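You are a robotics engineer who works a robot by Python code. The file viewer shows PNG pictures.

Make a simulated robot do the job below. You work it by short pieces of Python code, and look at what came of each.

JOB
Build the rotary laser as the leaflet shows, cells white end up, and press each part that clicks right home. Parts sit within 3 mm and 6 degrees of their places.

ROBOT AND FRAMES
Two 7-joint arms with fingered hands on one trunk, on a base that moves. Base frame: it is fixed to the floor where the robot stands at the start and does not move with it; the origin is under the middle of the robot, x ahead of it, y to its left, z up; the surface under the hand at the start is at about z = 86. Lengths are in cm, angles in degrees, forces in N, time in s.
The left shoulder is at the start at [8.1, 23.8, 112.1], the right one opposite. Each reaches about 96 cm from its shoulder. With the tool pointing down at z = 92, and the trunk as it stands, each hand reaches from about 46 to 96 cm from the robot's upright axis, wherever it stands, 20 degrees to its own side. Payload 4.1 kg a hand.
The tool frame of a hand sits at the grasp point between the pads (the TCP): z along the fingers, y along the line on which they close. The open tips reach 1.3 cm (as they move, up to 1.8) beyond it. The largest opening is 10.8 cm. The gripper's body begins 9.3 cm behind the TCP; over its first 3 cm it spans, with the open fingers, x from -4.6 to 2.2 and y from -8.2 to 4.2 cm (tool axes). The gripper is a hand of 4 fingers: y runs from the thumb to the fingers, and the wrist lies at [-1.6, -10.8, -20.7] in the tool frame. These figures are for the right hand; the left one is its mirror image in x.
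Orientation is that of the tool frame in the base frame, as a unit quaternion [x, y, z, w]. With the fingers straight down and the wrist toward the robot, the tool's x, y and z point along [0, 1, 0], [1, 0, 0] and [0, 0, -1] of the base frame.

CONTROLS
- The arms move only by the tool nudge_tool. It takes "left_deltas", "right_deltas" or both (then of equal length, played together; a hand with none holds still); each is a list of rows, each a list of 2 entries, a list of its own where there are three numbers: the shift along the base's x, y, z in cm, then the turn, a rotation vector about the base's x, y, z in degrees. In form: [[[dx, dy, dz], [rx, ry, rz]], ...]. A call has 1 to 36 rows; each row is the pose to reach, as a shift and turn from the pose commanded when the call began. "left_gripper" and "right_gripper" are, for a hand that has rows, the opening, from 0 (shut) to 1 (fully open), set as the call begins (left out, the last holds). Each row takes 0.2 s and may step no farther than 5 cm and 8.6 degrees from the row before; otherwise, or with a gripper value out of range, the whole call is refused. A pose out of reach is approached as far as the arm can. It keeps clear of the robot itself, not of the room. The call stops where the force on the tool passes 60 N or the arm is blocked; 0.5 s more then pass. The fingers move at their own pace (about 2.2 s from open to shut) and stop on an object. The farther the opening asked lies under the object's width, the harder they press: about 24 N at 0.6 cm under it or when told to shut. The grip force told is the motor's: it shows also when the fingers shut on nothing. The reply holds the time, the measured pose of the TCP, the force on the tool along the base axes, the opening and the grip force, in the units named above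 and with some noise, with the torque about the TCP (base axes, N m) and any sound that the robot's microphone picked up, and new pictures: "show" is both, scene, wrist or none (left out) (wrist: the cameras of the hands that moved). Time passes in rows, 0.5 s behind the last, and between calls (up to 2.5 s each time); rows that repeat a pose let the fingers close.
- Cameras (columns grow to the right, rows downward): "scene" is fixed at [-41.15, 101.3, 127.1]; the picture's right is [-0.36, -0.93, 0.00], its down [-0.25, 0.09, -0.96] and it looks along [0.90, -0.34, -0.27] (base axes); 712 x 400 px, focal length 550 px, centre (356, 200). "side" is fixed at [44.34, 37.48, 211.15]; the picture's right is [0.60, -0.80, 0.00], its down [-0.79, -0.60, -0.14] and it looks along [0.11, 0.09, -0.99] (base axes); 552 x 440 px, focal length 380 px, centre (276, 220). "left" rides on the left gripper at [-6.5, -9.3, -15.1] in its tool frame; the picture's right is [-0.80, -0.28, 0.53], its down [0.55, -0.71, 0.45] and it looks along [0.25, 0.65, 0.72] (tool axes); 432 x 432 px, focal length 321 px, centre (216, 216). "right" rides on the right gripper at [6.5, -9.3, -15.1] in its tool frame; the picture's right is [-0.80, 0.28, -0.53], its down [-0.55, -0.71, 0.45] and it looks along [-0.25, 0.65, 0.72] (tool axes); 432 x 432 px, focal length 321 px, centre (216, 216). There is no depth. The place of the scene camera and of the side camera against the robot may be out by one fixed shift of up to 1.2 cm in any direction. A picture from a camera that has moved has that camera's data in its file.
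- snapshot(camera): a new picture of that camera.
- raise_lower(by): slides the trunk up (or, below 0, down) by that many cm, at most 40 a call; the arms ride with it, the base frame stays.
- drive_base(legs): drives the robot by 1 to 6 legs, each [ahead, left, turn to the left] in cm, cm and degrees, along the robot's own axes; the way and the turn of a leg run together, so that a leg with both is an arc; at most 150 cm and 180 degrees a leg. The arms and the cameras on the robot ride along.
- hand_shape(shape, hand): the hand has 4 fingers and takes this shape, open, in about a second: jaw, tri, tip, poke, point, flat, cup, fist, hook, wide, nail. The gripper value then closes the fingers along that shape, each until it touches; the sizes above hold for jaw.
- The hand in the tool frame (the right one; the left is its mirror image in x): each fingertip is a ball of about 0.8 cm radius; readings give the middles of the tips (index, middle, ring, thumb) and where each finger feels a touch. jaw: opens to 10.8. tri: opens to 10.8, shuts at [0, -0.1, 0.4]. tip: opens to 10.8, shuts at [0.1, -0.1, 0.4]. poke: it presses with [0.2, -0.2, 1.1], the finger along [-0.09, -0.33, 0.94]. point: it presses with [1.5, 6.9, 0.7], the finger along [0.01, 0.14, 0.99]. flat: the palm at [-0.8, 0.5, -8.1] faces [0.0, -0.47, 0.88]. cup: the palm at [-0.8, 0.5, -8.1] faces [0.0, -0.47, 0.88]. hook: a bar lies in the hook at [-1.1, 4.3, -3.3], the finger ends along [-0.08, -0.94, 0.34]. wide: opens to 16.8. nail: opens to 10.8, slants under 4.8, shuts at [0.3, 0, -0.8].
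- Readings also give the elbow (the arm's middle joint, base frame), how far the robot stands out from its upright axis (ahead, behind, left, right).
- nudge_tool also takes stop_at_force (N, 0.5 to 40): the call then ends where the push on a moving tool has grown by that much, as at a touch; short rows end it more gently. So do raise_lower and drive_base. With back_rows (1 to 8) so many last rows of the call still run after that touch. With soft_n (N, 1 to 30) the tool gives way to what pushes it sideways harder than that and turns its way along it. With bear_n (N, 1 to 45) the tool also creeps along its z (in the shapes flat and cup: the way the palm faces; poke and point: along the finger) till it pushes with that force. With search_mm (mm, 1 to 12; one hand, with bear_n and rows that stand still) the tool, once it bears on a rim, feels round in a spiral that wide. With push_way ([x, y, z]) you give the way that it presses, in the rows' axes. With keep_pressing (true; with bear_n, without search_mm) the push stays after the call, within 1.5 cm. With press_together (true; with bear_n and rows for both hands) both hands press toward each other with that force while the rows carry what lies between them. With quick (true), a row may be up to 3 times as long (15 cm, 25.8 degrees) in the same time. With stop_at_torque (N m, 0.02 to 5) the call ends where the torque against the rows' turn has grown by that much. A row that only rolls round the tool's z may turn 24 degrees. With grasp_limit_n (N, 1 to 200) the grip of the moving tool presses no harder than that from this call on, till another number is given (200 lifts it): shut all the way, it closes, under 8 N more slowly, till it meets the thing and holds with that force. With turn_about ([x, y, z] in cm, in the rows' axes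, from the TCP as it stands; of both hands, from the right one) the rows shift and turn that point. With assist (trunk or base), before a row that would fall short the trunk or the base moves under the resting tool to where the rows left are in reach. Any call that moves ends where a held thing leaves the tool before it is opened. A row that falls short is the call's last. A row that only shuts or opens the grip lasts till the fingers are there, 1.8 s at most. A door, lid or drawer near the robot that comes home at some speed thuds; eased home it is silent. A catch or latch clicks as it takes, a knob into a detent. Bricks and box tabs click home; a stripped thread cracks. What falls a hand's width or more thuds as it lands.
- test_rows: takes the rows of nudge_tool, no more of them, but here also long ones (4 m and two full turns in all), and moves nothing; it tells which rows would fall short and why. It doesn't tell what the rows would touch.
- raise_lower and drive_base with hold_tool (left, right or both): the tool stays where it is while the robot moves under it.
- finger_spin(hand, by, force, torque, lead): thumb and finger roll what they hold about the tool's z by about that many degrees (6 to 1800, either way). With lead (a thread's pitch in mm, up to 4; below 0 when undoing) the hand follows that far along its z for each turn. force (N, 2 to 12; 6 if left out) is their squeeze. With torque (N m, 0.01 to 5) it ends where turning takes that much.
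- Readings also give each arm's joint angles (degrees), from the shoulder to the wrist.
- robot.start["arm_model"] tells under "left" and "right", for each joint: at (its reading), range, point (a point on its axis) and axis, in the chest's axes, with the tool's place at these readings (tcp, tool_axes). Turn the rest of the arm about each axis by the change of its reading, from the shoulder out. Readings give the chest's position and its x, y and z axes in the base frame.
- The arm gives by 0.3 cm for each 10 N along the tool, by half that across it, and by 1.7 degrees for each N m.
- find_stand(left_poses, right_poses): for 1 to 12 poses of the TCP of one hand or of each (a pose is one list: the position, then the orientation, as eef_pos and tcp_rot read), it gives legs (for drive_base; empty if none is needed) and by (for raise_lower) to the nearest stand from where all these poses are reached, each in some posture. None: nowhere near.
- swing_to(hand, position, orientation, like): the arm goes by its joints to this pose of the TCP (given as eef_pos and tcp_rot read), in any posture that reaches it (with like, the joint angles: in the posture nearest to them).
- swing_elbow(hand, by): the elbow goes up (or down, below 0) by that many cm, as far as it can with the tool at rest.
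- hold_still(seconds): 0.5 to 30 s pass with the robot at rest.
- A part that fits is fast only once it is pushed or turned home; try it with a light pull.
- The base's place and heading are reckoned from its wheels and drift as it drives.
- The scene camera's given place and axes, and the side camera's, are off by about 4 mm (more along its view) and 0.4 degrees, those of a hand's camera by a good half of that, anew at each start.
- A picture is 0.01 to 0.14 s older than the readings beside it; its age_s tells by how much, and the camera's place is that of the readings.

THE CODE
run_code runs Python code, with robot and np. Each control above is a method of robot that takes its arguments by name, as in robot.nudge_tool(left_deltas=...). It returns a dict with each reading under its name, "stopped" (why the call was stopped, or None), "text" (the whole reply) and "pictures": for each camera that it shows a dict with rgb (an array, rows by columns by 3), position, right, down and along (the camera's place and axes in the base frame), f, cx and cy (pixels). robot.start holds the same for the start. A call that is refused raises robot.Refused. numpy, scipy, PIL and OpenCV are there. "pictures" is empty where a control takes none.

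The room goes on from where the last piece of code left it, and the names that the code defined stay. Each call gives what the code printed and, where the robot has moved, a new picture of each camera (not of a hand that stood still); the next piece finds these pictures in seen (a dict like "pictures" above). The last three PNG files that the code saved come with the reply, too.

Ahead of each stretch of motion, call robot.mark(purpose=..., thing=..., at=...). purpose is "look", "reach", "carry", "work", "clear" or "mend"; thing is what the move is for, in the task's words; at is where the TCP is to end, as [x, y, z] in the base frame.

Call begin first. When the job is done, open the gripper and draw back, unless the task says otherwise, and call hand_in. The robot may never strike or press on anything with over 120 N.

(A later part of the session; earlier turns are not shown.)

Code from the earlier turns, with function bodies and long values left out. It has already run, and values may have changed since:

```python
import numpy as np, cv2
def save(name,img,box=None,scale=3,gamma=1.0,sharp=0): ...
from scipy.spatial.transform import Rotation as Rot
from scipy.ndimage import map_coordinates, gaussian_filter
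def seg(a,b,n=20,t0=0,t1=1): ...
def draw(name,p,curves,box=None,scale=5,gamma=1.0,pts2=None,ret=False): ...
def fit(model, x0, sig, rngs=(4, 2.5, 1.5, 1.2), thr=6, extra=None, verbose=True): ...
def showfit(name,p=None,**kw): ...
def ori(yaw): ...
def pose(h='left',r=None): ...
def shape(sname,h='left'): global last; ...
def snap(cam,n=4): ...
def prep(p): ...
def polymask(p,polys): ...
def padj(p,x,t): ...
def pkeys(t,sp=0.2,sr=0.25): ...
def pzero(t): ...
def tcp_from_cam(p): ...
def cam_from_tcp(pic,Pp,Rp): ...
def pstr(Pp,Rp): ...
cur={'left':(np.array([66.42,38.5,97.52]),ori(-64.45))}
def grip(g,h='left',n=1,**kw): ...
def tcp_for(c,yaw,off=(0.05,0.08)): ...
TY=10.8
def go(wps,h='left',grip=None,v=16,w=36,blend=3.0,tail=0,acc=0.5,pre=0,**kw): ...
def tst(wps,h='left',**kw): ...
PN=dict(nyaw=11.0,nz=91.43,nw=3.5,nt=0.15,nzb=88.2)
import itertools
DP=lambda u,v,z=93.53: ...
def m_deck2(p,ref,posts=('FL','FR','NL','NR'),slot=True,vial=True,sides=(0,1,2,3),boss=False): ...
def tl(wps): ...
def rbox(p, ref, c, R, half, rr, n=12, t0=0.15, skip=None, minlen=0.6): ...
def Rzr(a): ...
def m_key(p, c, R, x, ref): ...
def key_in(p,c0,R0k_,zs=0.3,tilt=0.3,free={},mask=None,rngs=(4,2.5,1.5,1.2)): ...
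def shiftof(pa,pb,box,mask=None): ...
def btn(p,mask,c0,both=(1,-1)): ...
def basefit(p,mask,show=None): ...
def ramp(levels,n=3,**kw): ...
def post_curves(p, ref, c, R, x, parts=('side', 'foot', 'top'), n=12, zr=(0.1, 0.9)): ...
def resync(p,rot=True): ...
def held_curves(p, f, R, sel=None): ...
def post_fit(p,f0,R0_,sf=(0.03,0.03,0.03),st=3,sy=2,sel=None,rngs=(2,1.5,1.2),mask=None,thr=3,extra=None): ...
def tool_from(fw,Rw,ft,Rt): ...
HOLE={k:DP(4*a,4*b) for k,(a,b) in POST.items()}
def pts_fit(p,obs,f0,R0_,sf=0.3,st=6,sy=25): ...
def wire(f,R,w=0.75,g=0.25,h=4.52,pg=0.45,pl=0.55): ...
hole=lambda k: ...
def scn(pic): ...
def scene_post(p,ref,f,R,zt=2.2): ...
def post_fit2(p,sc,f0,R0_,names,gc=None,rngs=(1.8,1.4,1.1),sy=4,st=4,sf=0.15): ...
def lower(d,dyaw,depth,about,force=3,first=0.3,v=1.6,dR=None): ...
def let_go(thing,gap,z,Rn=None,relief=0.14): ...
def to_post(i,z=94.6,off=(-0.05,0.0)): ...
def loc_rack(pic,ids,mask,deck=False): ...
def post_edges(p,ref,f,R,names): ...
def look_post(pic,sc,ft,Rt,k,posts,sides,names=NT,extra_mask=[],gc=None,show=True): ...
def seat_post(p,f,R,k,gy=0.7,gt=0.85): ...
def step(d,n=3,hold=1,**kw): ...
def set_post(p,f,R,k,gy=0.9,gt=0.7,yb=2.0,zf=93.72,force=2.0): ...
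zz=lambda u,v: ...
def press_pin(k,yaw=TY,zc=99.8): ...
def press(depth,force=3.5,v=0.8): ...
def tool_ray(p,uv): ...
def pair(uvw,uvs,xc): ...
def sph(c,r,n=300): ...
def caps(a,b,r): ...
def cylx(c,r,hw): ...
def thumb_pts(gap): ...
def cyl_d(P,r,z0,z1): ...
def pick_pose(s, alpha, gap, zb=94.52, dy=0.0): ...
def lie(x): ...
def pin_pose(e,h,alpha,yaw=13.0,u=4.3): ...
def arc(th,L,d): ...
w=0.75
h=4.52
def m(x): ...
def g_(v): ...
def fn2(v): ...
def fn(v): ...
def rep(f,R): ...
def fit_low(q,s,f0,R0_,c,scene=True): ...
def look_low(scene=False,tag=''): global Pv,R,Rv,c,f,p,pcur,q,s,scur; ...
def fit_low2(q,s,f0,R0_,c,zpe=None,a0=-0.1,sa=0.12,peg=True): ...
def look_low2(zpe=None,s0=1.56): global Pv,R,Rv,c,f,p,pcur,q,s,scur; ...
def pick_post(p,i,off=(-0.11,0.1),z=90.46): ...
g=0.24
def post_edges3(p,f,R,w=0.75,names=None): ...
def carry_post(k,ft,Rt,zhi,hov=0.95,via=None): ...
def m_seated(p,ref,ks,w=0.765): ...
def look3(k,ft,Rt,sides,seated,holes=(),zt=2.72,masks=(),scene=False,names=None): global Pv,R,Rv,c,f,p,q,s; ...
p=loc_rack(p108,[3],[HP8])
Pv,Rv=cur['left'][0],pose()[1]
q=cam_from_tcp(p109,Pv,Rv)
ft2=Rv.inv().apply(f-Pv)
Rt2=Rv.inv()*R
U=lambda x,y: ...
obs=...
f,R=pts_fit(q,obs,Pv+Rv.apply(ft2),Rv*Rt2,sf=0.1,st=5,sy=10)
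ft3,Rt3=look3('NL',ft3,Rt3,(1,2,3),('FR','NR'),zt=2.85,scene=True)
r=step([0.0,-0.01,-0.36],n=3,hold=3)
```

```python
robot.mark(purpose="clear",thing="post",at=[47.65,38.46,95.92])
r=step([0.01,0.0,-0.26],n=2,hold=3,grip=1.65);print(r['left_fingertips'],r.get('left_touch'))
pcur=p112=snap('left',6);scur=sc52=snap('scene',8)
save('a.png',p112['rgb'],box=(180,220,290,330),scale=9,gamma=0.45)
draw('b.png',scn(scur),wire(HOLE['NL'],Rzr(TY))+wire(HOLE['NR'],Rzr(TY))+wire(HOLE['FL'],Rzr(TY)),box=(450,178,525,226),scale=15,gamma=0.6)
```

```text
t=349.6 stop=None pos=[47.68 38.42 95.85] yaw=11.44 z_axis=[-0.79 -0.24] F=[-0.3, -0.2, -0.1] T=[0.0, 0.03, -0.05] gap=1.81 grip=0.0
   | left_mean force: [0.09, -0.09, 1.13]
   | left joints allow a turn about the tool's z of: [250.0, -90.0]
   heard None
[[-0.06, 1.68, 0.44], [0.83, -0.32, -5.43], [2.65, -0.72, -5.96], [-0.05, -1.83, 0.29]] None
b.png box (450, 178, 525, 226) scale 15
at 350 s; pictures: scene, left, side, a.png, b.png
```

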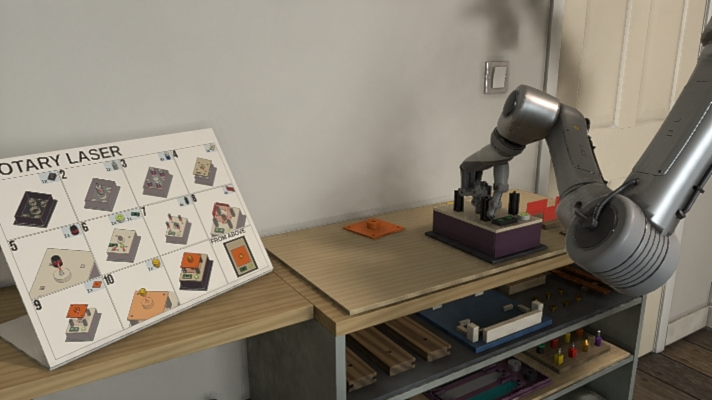

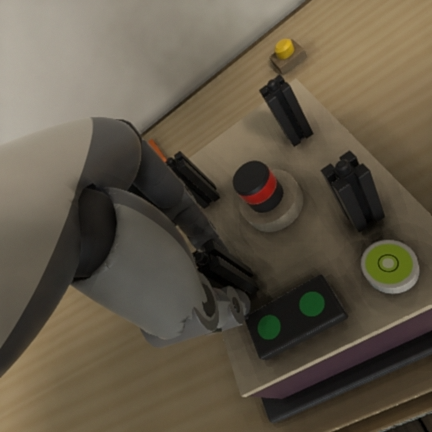

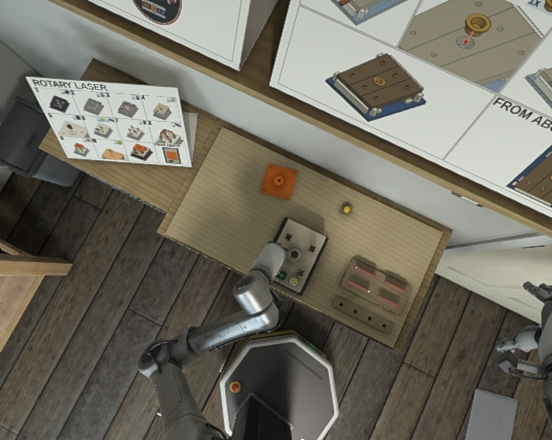

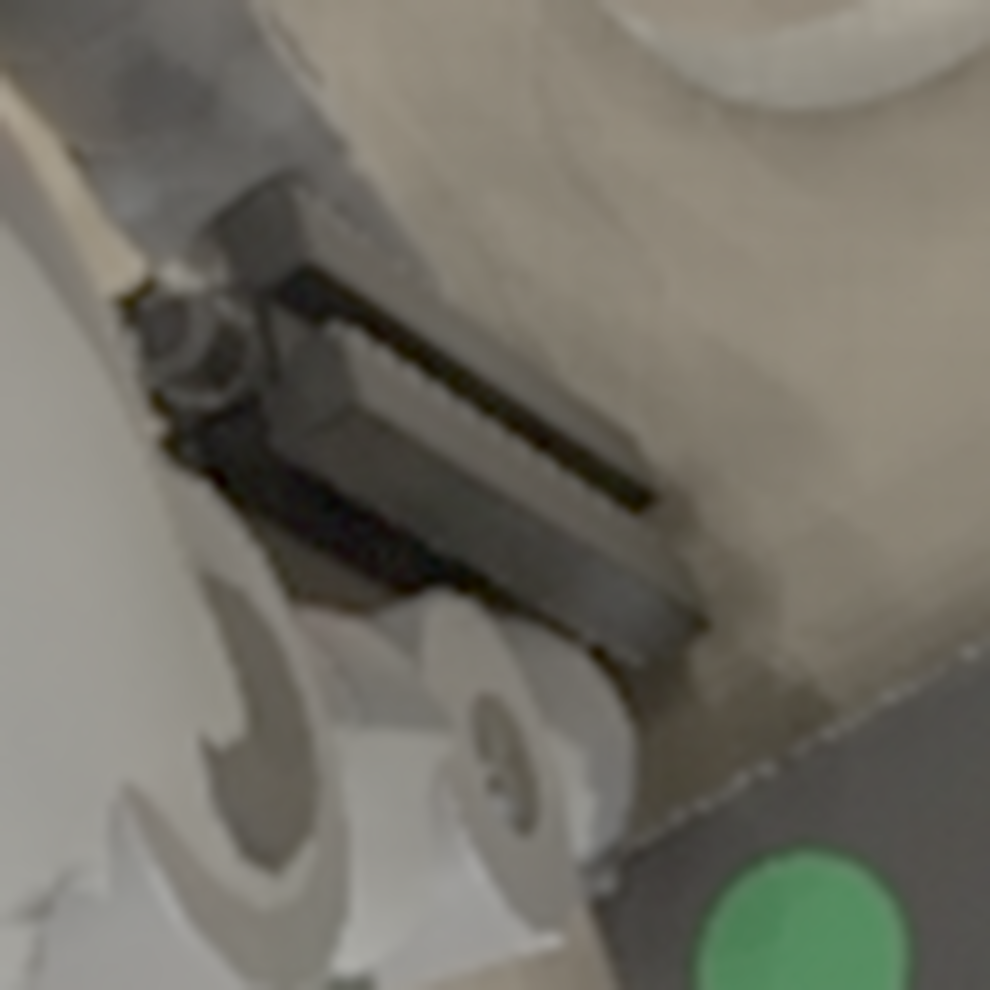

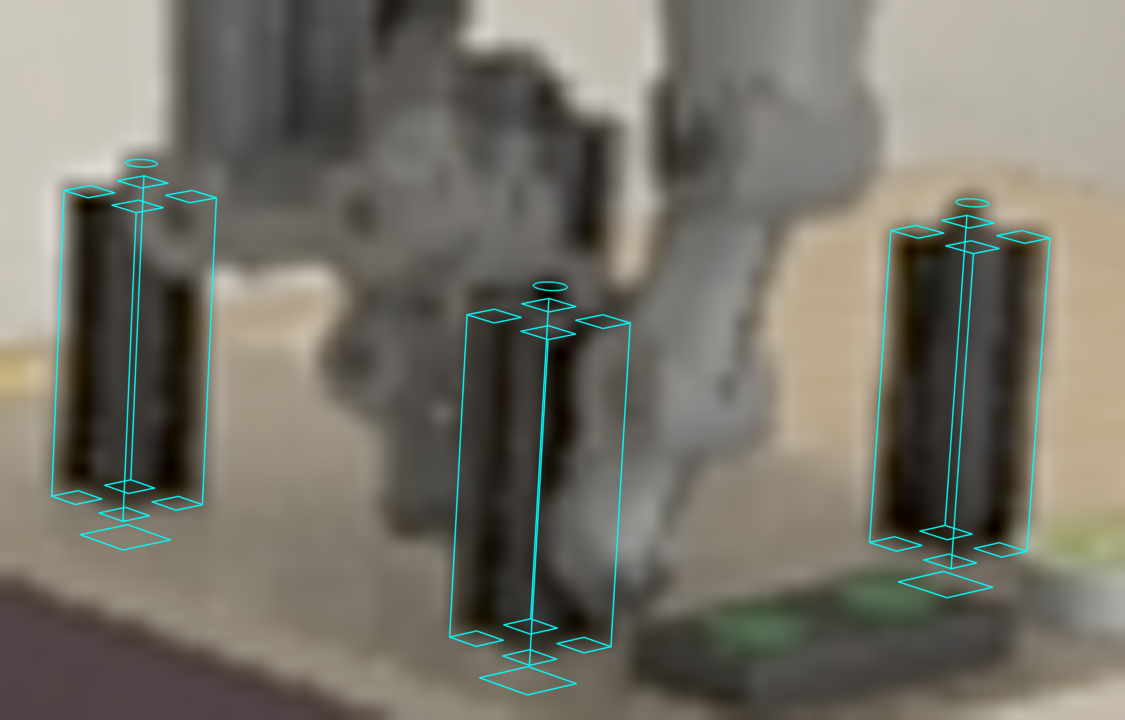

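```python
Pc,Rc=cur['left']
robot.mark(purpose="clear",thing="post",at=[float(Pc[0]),float(Pc[1]-1.5),101.5])
r=go([((Pc[0],Pc[1],100.2),None),((Pc[0]+0.5,Pc[1]-1.5,101.6),None)],grip=2.8,v=10,blend=0.8,acc=0.6);print(r.get('heard'))
if not r.get('heard') and not r['stopped']:
    RP={k:np.array([PN['n'+k+'x'],PN['n'+k+'y']]) for k in('NL','FL','NR','FR')}
    T=tcp_for([*RP['NL'],94.4],TY+0.7,off=(0.05,0.0))
    robot.mark(purpose="reach",thing="red pane",at=[float(T[0]),float(T[1]),91.0])
    shape('tri')
    wp=[((52.5,24,101.8),ori(TY+0.7)),((T[0]-0.3,T[1]+1.2,98),None),(T,None)]
    tst(wp)
    r=go(wp,grip=2.0,v=14,w=40,blend=2.5,acc=0.6,tail=1);print(r.get('heard'),r['left_fingertips'])
    p113=snap('left',6);sc53=snap('scene',8);sd53=snap('side',8)
    save('a.png',p113['rgb'],scale=2.4,gamma=0.7)
    save('b.png',sc53['rgb'],box=(430,170,600,250),scale=7,gamma=0.6)
```

```text
t=351.3 stop=None pos=[ 48.22  37.06 101.52] yaw=11.44 z_axis=[-0.79 -0.24] F=[0.1, 0.4, -0.2] T=[0.03, 0.0, 0.02] gap=2.63 grip=0.1
   | left joints allow a turn about the tool's z of: [250.0, -30.0]
None
t=352.2 stop=None pos=[ 48.37  37.08 101.51] yaw=11.44 z_axis=[-0.79 -0.24] F=[-0.5, -0.2, -0.1] T=[0.03, 0.03, -0.02] gap=10.31 grip=0.2
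[[-0.9, 6.18, 0.45], [1.01, 5.73, 0.35], [2.65, -0.72, -5.96], [0.74, -6.05, 0.22]]
10 every row is in reach
t=356.2 stop=None pos=[57.58 12.27 94.52] yaw=11.45 z_axis=[0. 0.] F=[0.2, 0.2, -0.1] T=[-0.01, 0.01, 0.0] gap=2.01 grip=0.2
   | left joints allow a turn about the tool's z of: [270.0, -50.0]
None [[-0.87, 1.84, 0.46], [0.91, 1.8, 0.41], [2.78, -0.78, -5.91], [0.09, -1.79, 0.29]]
at 356 s; pictures: scene, left, side, a.png, b.png
```

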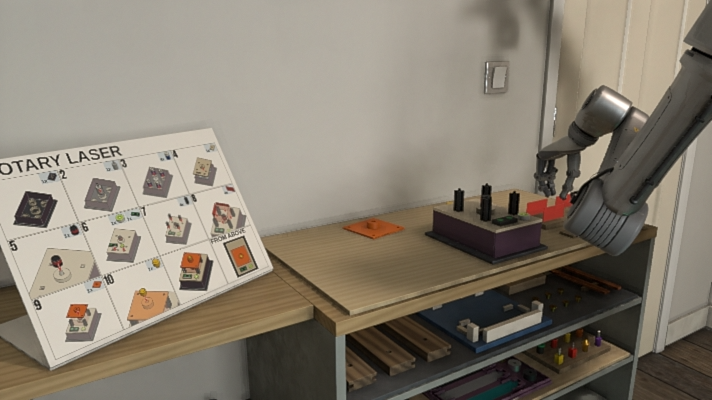

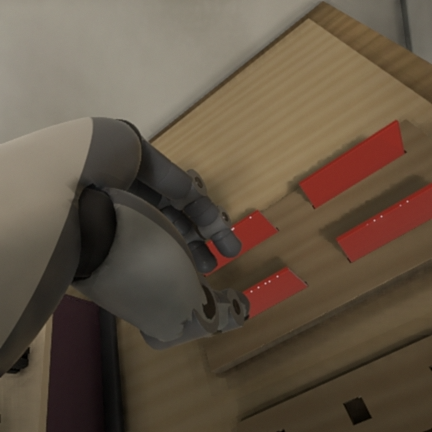

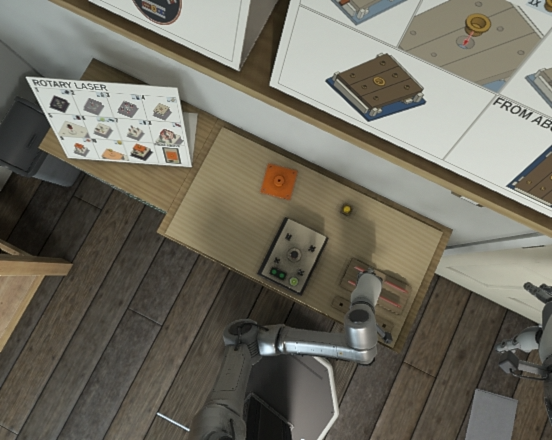

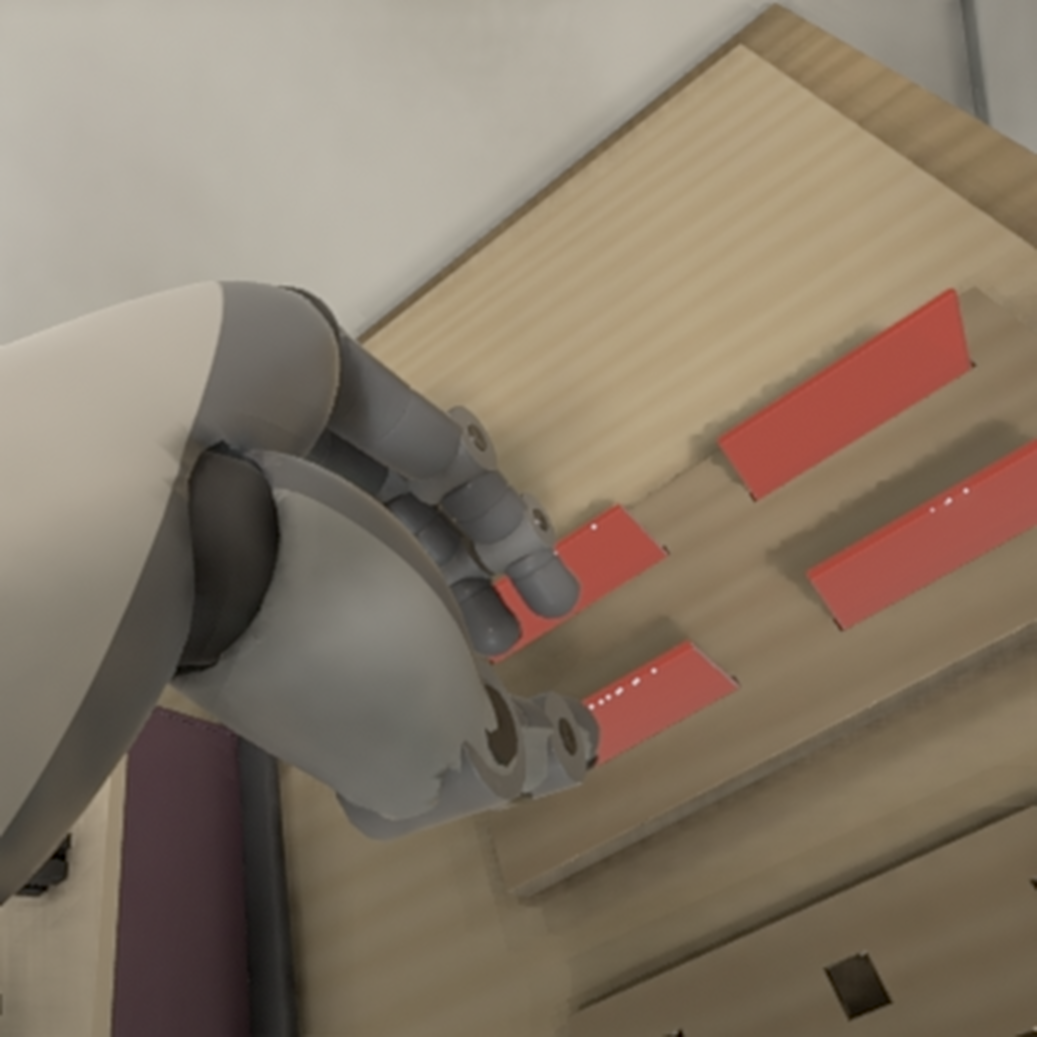

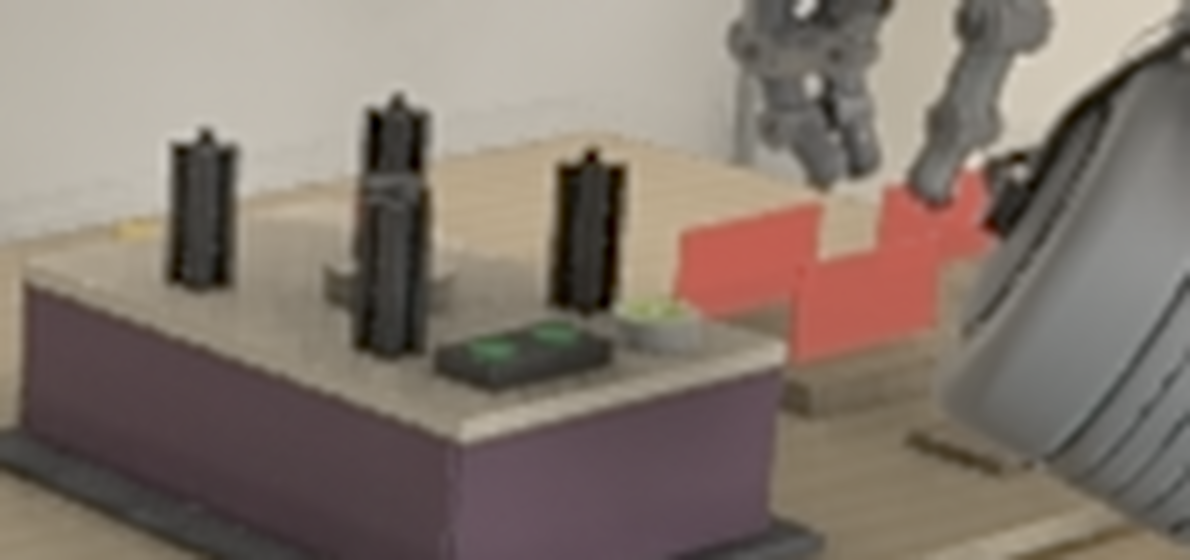

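```python
HT=[(0,140),(95,115),(135,122),(146,138),(186,172),(200,168),(210,192),(222,205),(234,222),(246,246),(238,260),(222,258),(220,272),(205,280),(216,288),(240,286),(253,305),(248,326),(215,336),(155,352),(135,330),(70,292),(0,375)]
PT,PW=0.145,3.5
def pane_pts(c,R,H_,t=None,w_=None):
    t=PT if t is None else t;w_=PW if w_ is None else w_
    return lambda a,b,z: c+R.apply([a*t,b*w_,-z*H_])   # c = middle of the top edge; z=0 top, 1 bottom
def pane_sil(p,c,R,H_,ref=None,t=None,w_=None,which='tlrb',n=12,t0=0.08):
    c0,R0_=ref or (c,R);cl=R0_.inv().apply(p['position']-c0);sa=np.sign(cl[0]);F=pane_pts(c,R,H_,t,w_);o={}
    o['t']=seg(F(-sa if cl[2]>0 else sa,1,0),F(-sa if cl[2]>0 else sa,-1,0),2*n,t0/2,1-t0/2)
    o['b']=seg(F(sa,1,1),F(sa,-1,1),2*n,t0/2,1-t0/2)
    for k,sb in(('l',1),('r',-1)):
        a=-sa if sb*cl[1]>PW else sa
        o[k]=seg(F(a,sb,0),F(a,sb,1),n,t0,1-t0)
    return [(p,o[k]) for k in which]
def pane_wire(c,R,H_):
    F=pane_pts(c,R,H_);o=[]
    for a in(1,-1): o.append(np.array([F(a,1,0),F(a,-1,0),F(a,-1,1),F(a,1,1),F(a,1,0)]))
    return o
def redpic(p):
    q={k:v for k,v in p.items() if k!='_g'};a=np.asarray(p['rgb'],float);rd=a[...,0]-0.5*(a[...,1]+a[...,2])
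    q['rgb0']=a;q['_g']=gaussian_filter(np.dstack([rd]*3)*0.6,(0.5,0.5,0));return q
def fit_rack(pic,ks,mask=HT):
    q=redpic(polymask(cam_from_tcp(pic,cur['left'][0],pose()[1]),[mask]))
    def g(x,k): return np.array([x[k+'x'],x[k+'y'],x['z']]),Rzr(x[k+'w'])*Rot.from_euler('y',x[k+'t'],degrees=True)
    def m(x): return [e for k in ks for e in pane_sil(q,*g(x,k),x['z']-x['zr'],ref=(np.r_[RP[k],91.45],Rzr(TY)))]
    x0=dict(z=91.45,zr=88.22);sg=dict(z=0.05,zr=0.05)
    for k in ks:
        x0.update({k+'x':RP[k][0],k+'y':RP[k][1],k+'w':11.3,k+'t':0});sg.update({k+'x':0.3,k+'y':0.3,k+'w':1.5,k+'t':1.5})
    x=fit(m,x0,sg,rngs=(5,3,1.6,1.2),thr=8)
    return x,q
x,q=fit_rack(p113,('NL','FL','NR','FR'))
showfit('a.png',box=(190,110,432,335),scale=4.5,gamma=0.7)
s=scn(sc53)
draw('b.png',s,[c_ for k in('NL','FL') for c_ in pane_wire(np.array([x[k+'x'],x[k+'y'],x['z']]),Rzr(x[k+'w']),3.22)],box=(520,190,580,230),scale=16,gamma=0.7)
```

```text
z=91.440(0.030) zr=88.136(0.035) NLx=57.236(0.058) NLy=12.310(0.295) NLw=10.563(0.278) NLt=1.132(0.412) FLx=62.007(0.031) FLy=13.684(0.013) FLw=10.995(0.337) FLt=0.688(0.632) NRx=59.044(0.017) NRy=2.590(0.008) NRw=10.594(0.159) NRt=0.864(0.383) FRx=63.914(0.025) FRy=3.515(0.007) FRw=10.551(0.145) FRt=0.252(0.552)
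n 182 med|r| 0.04
a.png box (190, 110, 432, 335) scale 4.5
b.png box (520, 190, 580, 230) scale 16
at 356 s; pictures: a.png, b.png
```

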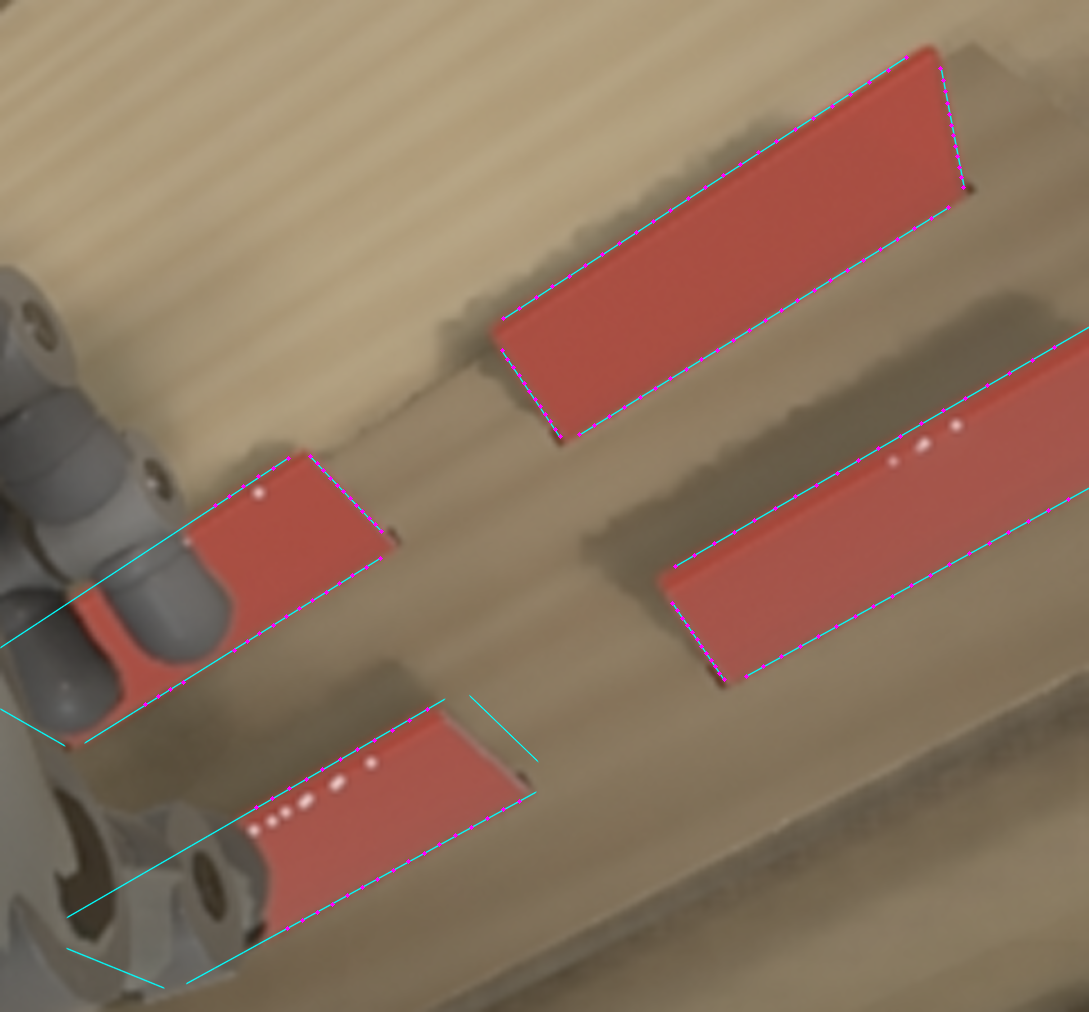

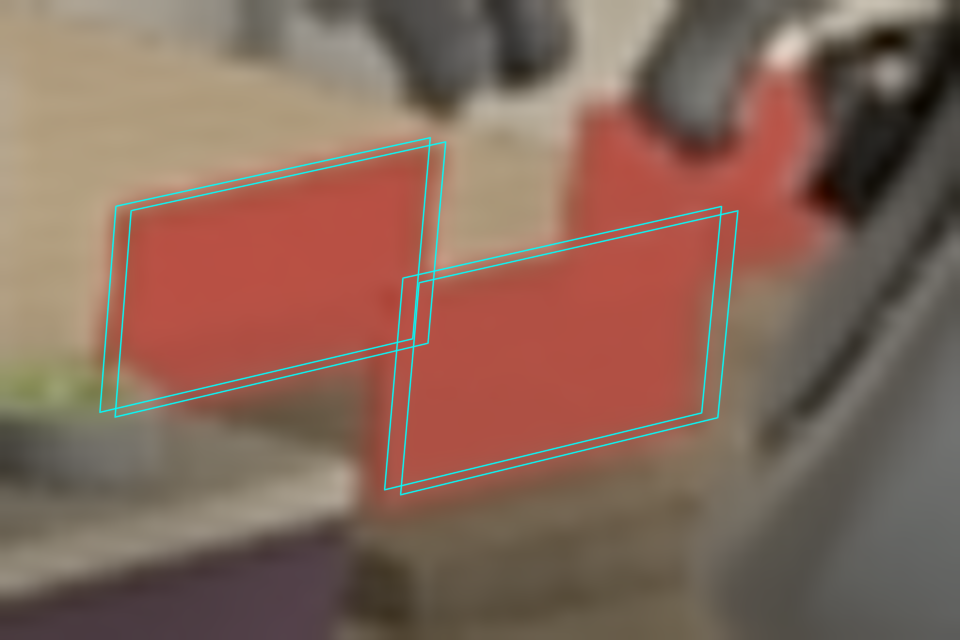

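```python
for k in RP: RP[k]=np.array([x[k+'x'],x[k+'y']])
RP['NL']=np.array([57.15,12.72])
x,q=fit_rack(p113,('NL','FL','NR','FR'))
for k in RP: RP[k]=np.array([x[k+'x'],x[k+'y']])
showfit('a.png',box=(190,110,432,335),scale=4.5,gamma=0.7)
print(RP)
def pick_pane(k,x,lim=10):
    yw=TY+0.5*(x[k+'w']-TY)
    T=tcp_for([x[k+'x'],x[k+'y'],x['z']-0.45],yw,off=(0.02,0.0))
    robot.mark(purpose="reach",thing="red pane",at=[float(t) for t in T])
    r=go([(np.r_[T[:2],93.0],ori(yw)),(T,None)],v=6,blend=0.6,acc=0.35)
    if r.get('left_touch') or r.get('heard'): print('TOUCH');return r
    return grip(0.0,n=1,grasp_limit_n=lim)
if abs(x['NLy']-12.72)<0.2:
    r=pick_pane('NL',x);print(r.get('heard'))
    p114=snap('left',6);sc54=snap('scene',8)
    save('b.png',p114['rgb'],box=(170,190,330,340),scale=6,gamma=0.7)
```

```text
z=91.441(0.029) zr=88.137(0.034) NLx=57.145(0.019) NLy=12.792(0.011) NLw=10.630(0.294) NLt=1.149(0.402) FLx=62.006(0.030) FLy=13.684(0.013) FLw=11.001(0.338) FLt=0.673(0.623) NRx=59.043(0.016) NRy=2.591(0.007) NRw=10.593(0.159) NRt=0.858(0.376) FRx=63.912(0.024) FRy=3.516(0.007) FRw=10.534(0.146) FRt=0.241(0.541)
n 194 med|r| 0.04
a.png box (190, 110, 432, 335) scale 4.5
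{'NL': array([57.15, 12.79]), 'FL': array([62.01, 13.68]), 'NR': array([59.04,  2.59]), 'FR': array([63.91,  3.52])}
t=357.5 stop=None pos=[57.32 12.81 90.8 ] yaw=11.12 z_axis=[-0.16 -0.02] F=[-0.4, 0.5, -0.1] T=[-0.04, -0.05, -0.02] gap=2.01 grip=0.2
   | left joints allow a turn about the tool's z of: [260.0, -60.0]
t=358.8 stop=None pos=[57.34 12.81 90.83] yaw=11.12 z_axis=[-0.16 -0.02] F=[0.2, -0.7, -1.2] T=[-0.03, -0.01, 0.02] gap=0.02 grip=9.8
   | left_mean force: [0.1, -0.05, 0.05]
   | left_touch: [[-0.88, 0.17, 0.45], [0.91, 0.1, 0.44], -, [-0.06, -0.18, 0.27]]
   | left joints allow a turn about the tool's z of: [260.0, -60.0]
[[-0.89, 0.57, 0.44], [0.86, 0.79, 0.4], [2.63, -0.83, -6.3], [-0.09, -0.91, 0.3]] [('left_touch', [[-0.88, 0.17, 0.45], [0.91, 0.1, 0.44], None, [-0.06, -0.18, 0.27]])]
None
at 359 s; pictures: scene, left, side, a.png, b.png
```

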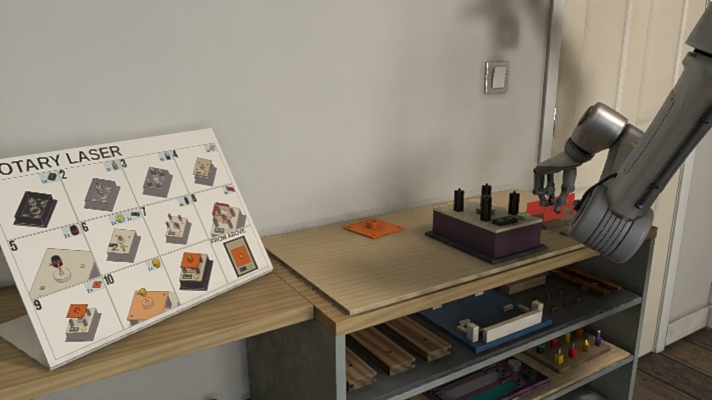

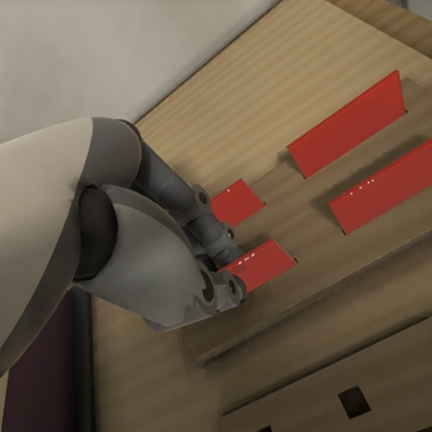

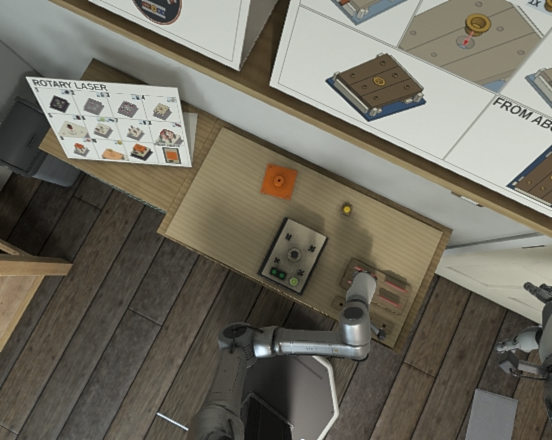

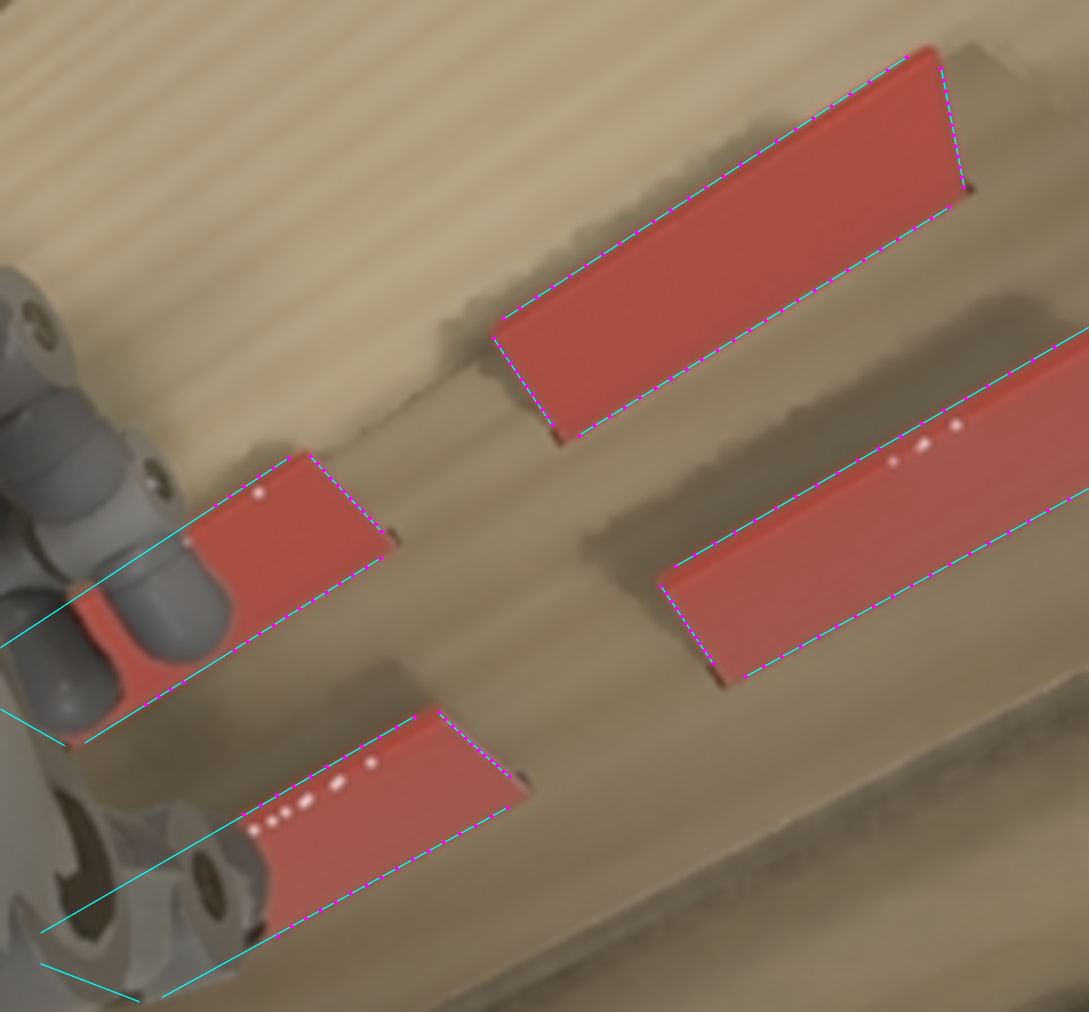

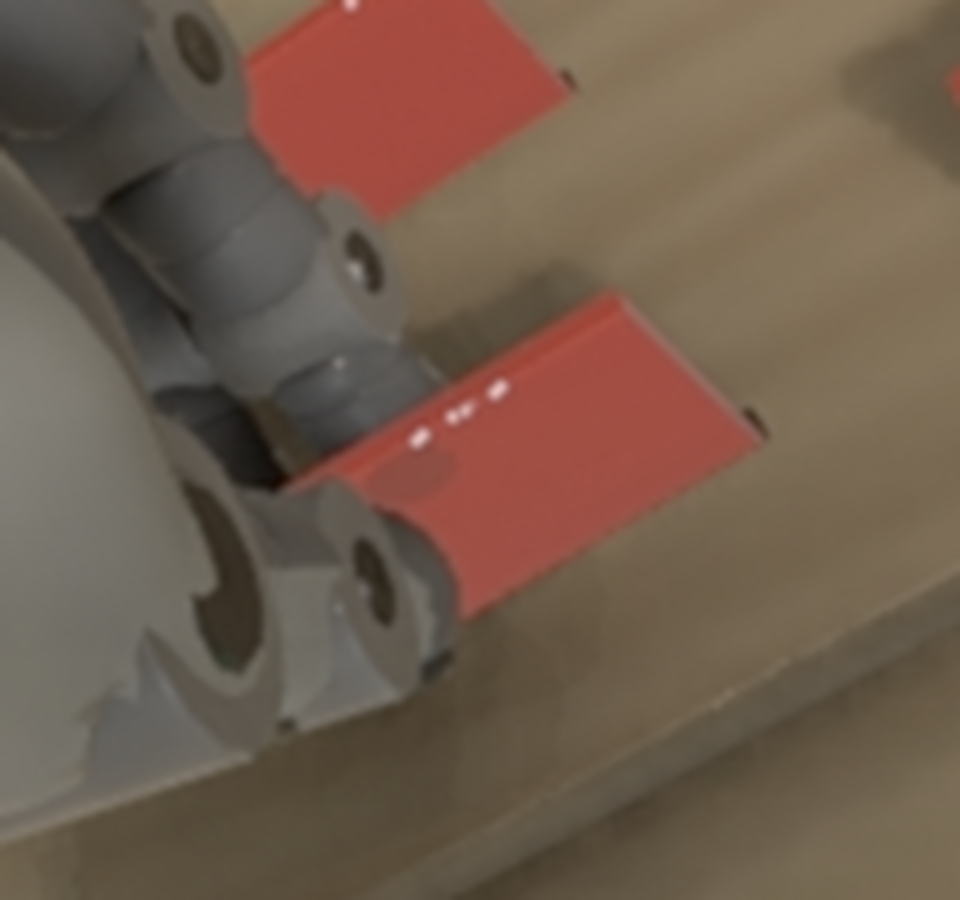

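```python
PH=4.4
SLOT={'F':(DP(4,0,93.53),TY),'N':(DP(-4,0,93.53),TY),'L':(DP(0,4,93.53),TY-90),'R':(DP(0,-4,93.53),TY-90)}
def pane_in_tool(pic,k):
    x,q=fit_rack(pic,(k,));Pv,Rv=tcp_from_cam(q)
    c_=np.array([x[k+'x'],x[k+'y'],x['z']]);R_=Rzr(x[k+'w'])*Rot.from_euler('y',x[k+'t'],degrees=True)
    ct,Rt=Rv.inv().apply(c_-Pv),Rv.inv()*R_;print('top middle in tool',ct,'up',Rt.apply([0,0,57.3]),'normal',Rt.apply([57.3,0,0]));return ct,Rt
def carry_pane(k,ct,Rt,hov=0.6,mid=None,w_=30):
    Pc,Rc=cur['left'];S,yw=SLOT[k]
    Ph,Rh=tool_from(S+[0,0,4.52+hov+PH],Rzr(yw),ct,Rt)
    wp=[(Pc+[0,0,1.6],None),(Pc+[0,0,5],None),((Pc[0]+0.25*(Ph[0]-Pc[0]),Pc[1]+0.25*(Ph[1]-Pc[1]),Ph[2]+0.2),mid or Rh),((Ph[0],Ph[1]-1.0,Ph[2]+1.8),Rh),(Ph+[0,0,0.9],None),(Ph,None)]
    tst(wp)
    robot.mark(purpose="carry",thing="red pane",at=[float(Ph[0]),float(Ph[1]),float(Ph[2]-hov-4.52)])
    r=go(wp[:1],v=3.5,acc=0.3)
    if abs(r['left_force'][2])>2.5 or r['stopped'] or r.get('heard'): print('CHECK');return r
    return go(wp[1:],v=14,w=w_,blend=1.6,tail=1)
ct,Rt=pane_in_tool(p114,'NL')
r=carry_pane('F',ct,Rt);print(r.get('heard'),r.get('left_touch'))
pcur=p115=snap('left',6);scur=sc55=snap('scene',8);sd55=snap('side',8)
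save('a.png',p115['rgb'],box=(100,150,432,432),scale=3.2,gamma=0.7)
save('b.png',sc55['rgb'],box=(440,140,540,225),scale=11,gamma=0.7)
```

```text
z=91.462(0.045) zr=88.210(0.047) NLx=57.171(0.033) NLy=12.679(0.013) NLw=10.759(0.414) NLt=1.556(0.688)
n 33 med|r| 0.08
top middle in tool [-0.1   0.   -0.47] up [  0.01   1.39 -57.28] normal [-0.36 57.28  1.39]
10 every row is in reach
t=360.1 stop=None pos=[57.39 12.93 92.37] yaw=11.12 z_axis=[-0.16 -0.02] F=[0.2, 0.1, 0.4] T=[-0.03, 0.0, -0.01] gap=0.02 grip=9.5
   | left_touch: [[-0.86, 0.05, 0.42], [0.94, -0.05, 0.33], -, [-0.18, -0.28, 0.27]]
   | left joints allow a turn about the tool's z of: [260.0, -50.0]
t=364.4 stop=None pos=[ 56.39  35.81 102.45] yaw=11.03 z_axis=[1.35 0.37] F=[0.2, 0.3, 0.6] T=[-0.02, -0.02, -0.01] gap=0.02 grip=10.1
   | left_touch: [[-0.84, 0.0, 0.44], [0.91, 0.12, 0.28], -, [-0.14, -0.31, 0.42]]
   | left joints allow a turn about the tool's z of: [240.0, -40.0]
None [[-0.84, 0.0, 0.44], [0.91, 0.12, 0.28], None, [-0.14, -0.31, 0.42]]
at 364 s; pictures: scene, left, side, a.png, b.png
```

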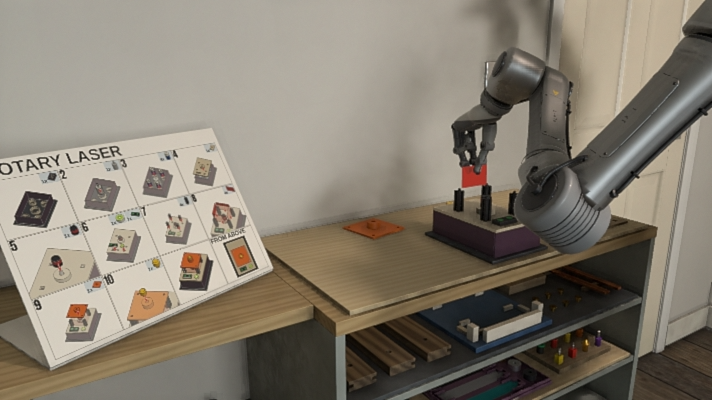

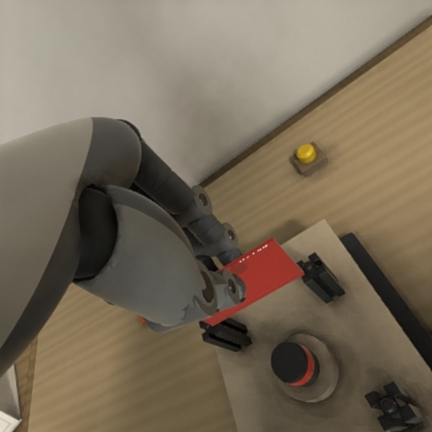

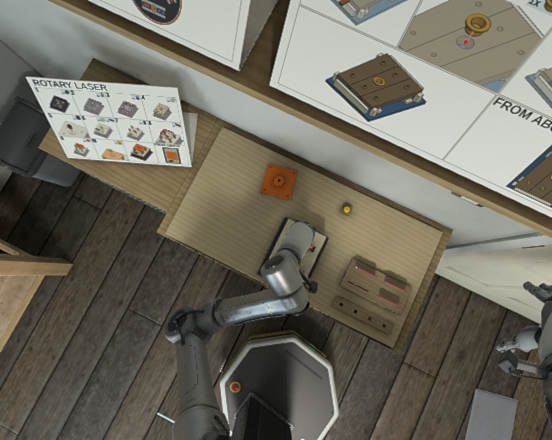

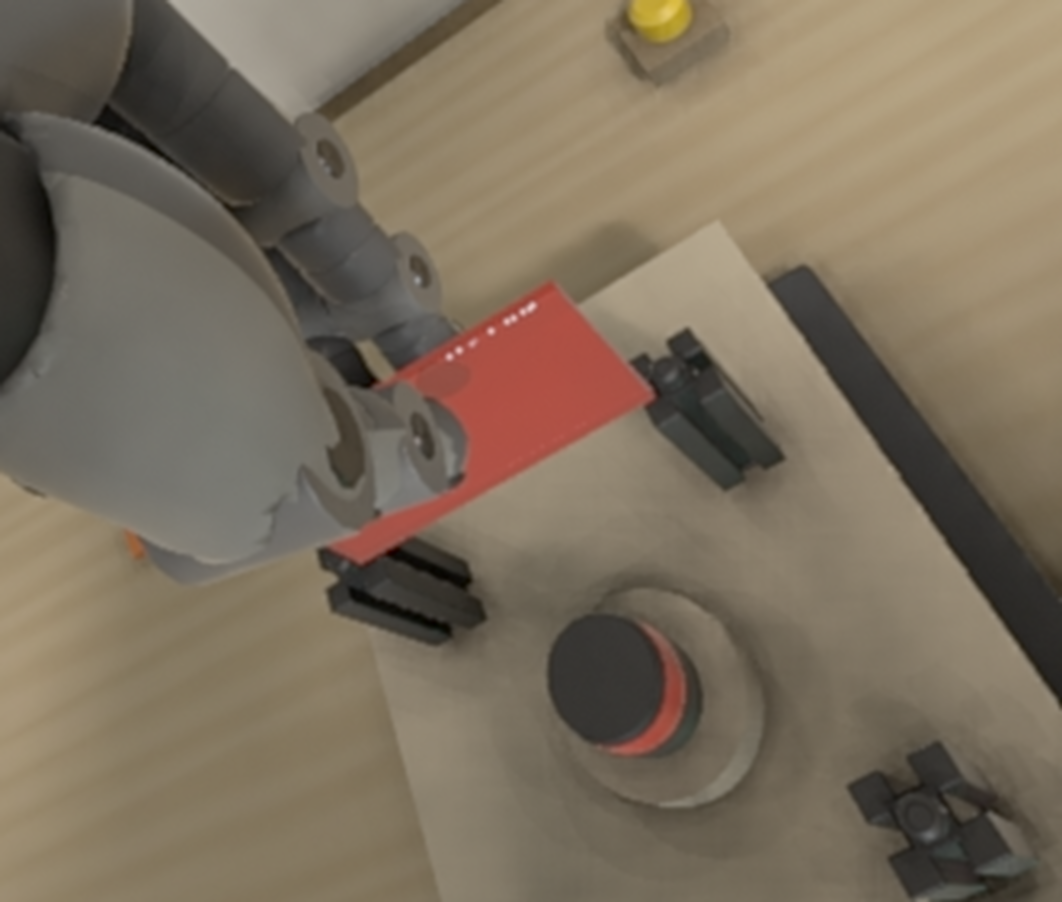

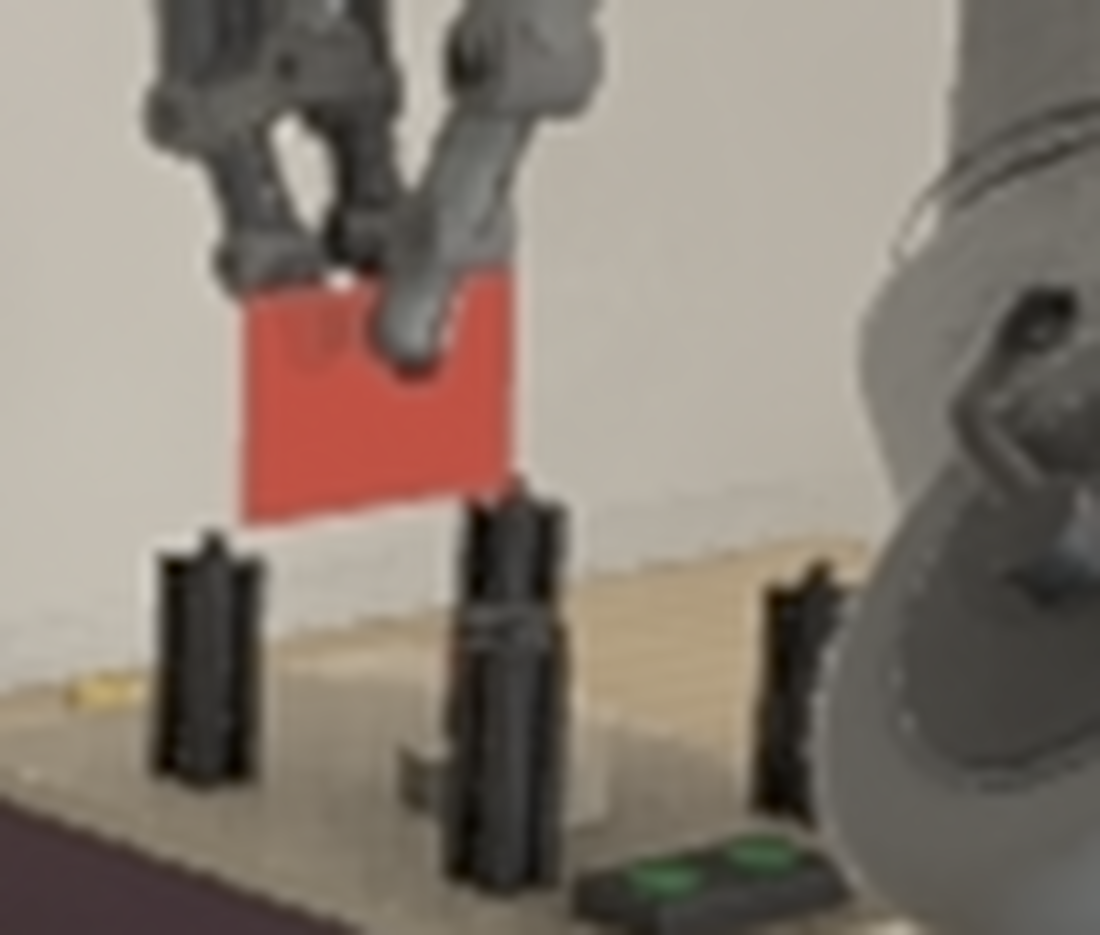

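```python
HT2=[(0,140),(95,115),(135,122),(146,138),(186,172),(200,168),(212,192),(222,205),(238,222),(246,250),(216,272),(240,272),(250,285),(248,304),(214,317),(200,322),(155,336),(135,325),(70,292),(0,375)]
PO={k:np.zeros(3) for k in('FL','FR','NL','NR')}
def post_sil(p,ref,f_,R_,w=0.765,tops=True):
    out=[];cl=Rzr(TY).inv().apply(ref[0]-ref[1]);F=lambda a,b,z:f_+R_.apply([a,b,z]);g=0.24
    vis={(0,1):cl[0]>w,(0,-1):cl[0]<-w,(1,1):cl[1]>w,(1,-1):cl[1]<-w}
    for sa,sb in itertools.product((1,-1),(1,-1)):
        if vis[(0,sa)]!=vis[(1,sb)]: out.append((p,seg(F(sa*w,sb*w,0.4),F(sa*w,sb*w,4.1),12)))
        if tops:
            if not vis[(0,sa)]: out.append((p,seg(F(sa*w,sb*w,4.52),F(sa*w,sb*g,4.52),4,0.25,0.75)))
            if not vis[(1,sb)]: out.append((p,seg(F(sa*w,sb*w,4.52),F(sa*g,sb*w,4.52),4,0.25,0.75)))
    return out
def redmask(pic,thr=28,dil=3):
    a=np.asarray(pic['rgb'],float);m=((a[...,0]-0.5*(a[...,1]+a[...,2]))>thr+0.12*a.sum(-1)*0)&(a[...,0]>1.55*a[...,1])
    return cv2.dilate(m.astype(np.uint8),np.ones((2*dil+1,2*dil+1),np.uint8))>0
def loc_posts(pic,ks,sides,masks=(HT2,),free=False,start=None):
    st=start or (cur['left'][0],pose()[1]);prep(pic);polymask(pic,list(masks));pic['mask']=pic['mask']|redmask(pic)
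    p0=cam_from_tcp(pic,*st)
    def m(x):
        p_=padj(p0,x,'K');o=m_deck2(p_,p0,posts=(),vial=False,slot=False,sides=sides,boss=False)
        for k in ks: o+=post_sil(p_,(p0['position'],HOLE[k]),HOLE[k]+Rzr(TY).apply([x[k+'u'],x[k+'v'],0]),Rzr(TY+x[k+'w']))
        return o
    x0={**pzero('K'),**{k+a:PO[k][i] for k in ks for i,a in enumerate('uvw')}}
    sg={**pkeys('K',0.2,0.25),**({k+a:s_ for k in ks for a,s_ in zip('uvw',(0.05,0.05,1.5))} if free else {})}
    x=fit(m,x0,sg,rngs=(4,2.5,1.5,1.2),thr=4);p_=padj(p0,x,'K');print('vision TCP',pstr(*tcp_from_cam(p_)),'| cur',pstr(*st));return p_,x
p,x=loc_posts(pcur,('FL','FR','NR'),(0,1,3),free=True)
showfit('c.png',box=(180,200,432,432),scale=4.3,gamma=0.6)
```

```text
Kx=-0.075(0.068) Ky=-0.077(0.060) Kz=-0.122(0.046) Ka=0.091(0.147) Kb=-0.161(0.143) Kc=-0.083(0.099) FLu=0.033(0.024) FLv=0.018(0.019) FLw=-0.548(1.047) FRu=0.023(0.024) FRv=0.020(0.013) FRw=-0.508(0.593) NRu=0.041(0.026) NRv=0.020(0.019) NRw=1.085(0.489)
n 116 med|r| 0.06
vision TCP [ 56.33  35.82 102.49] yaw=10.95 zax=[1.51 0.46] | cur [ 56.35  35.89 102.58] yaw=11.03 zax=[1.35 0.37]
c.png box (180, 200, 432, 432) scale 4.3
at 364 s; pictures: c.png
```

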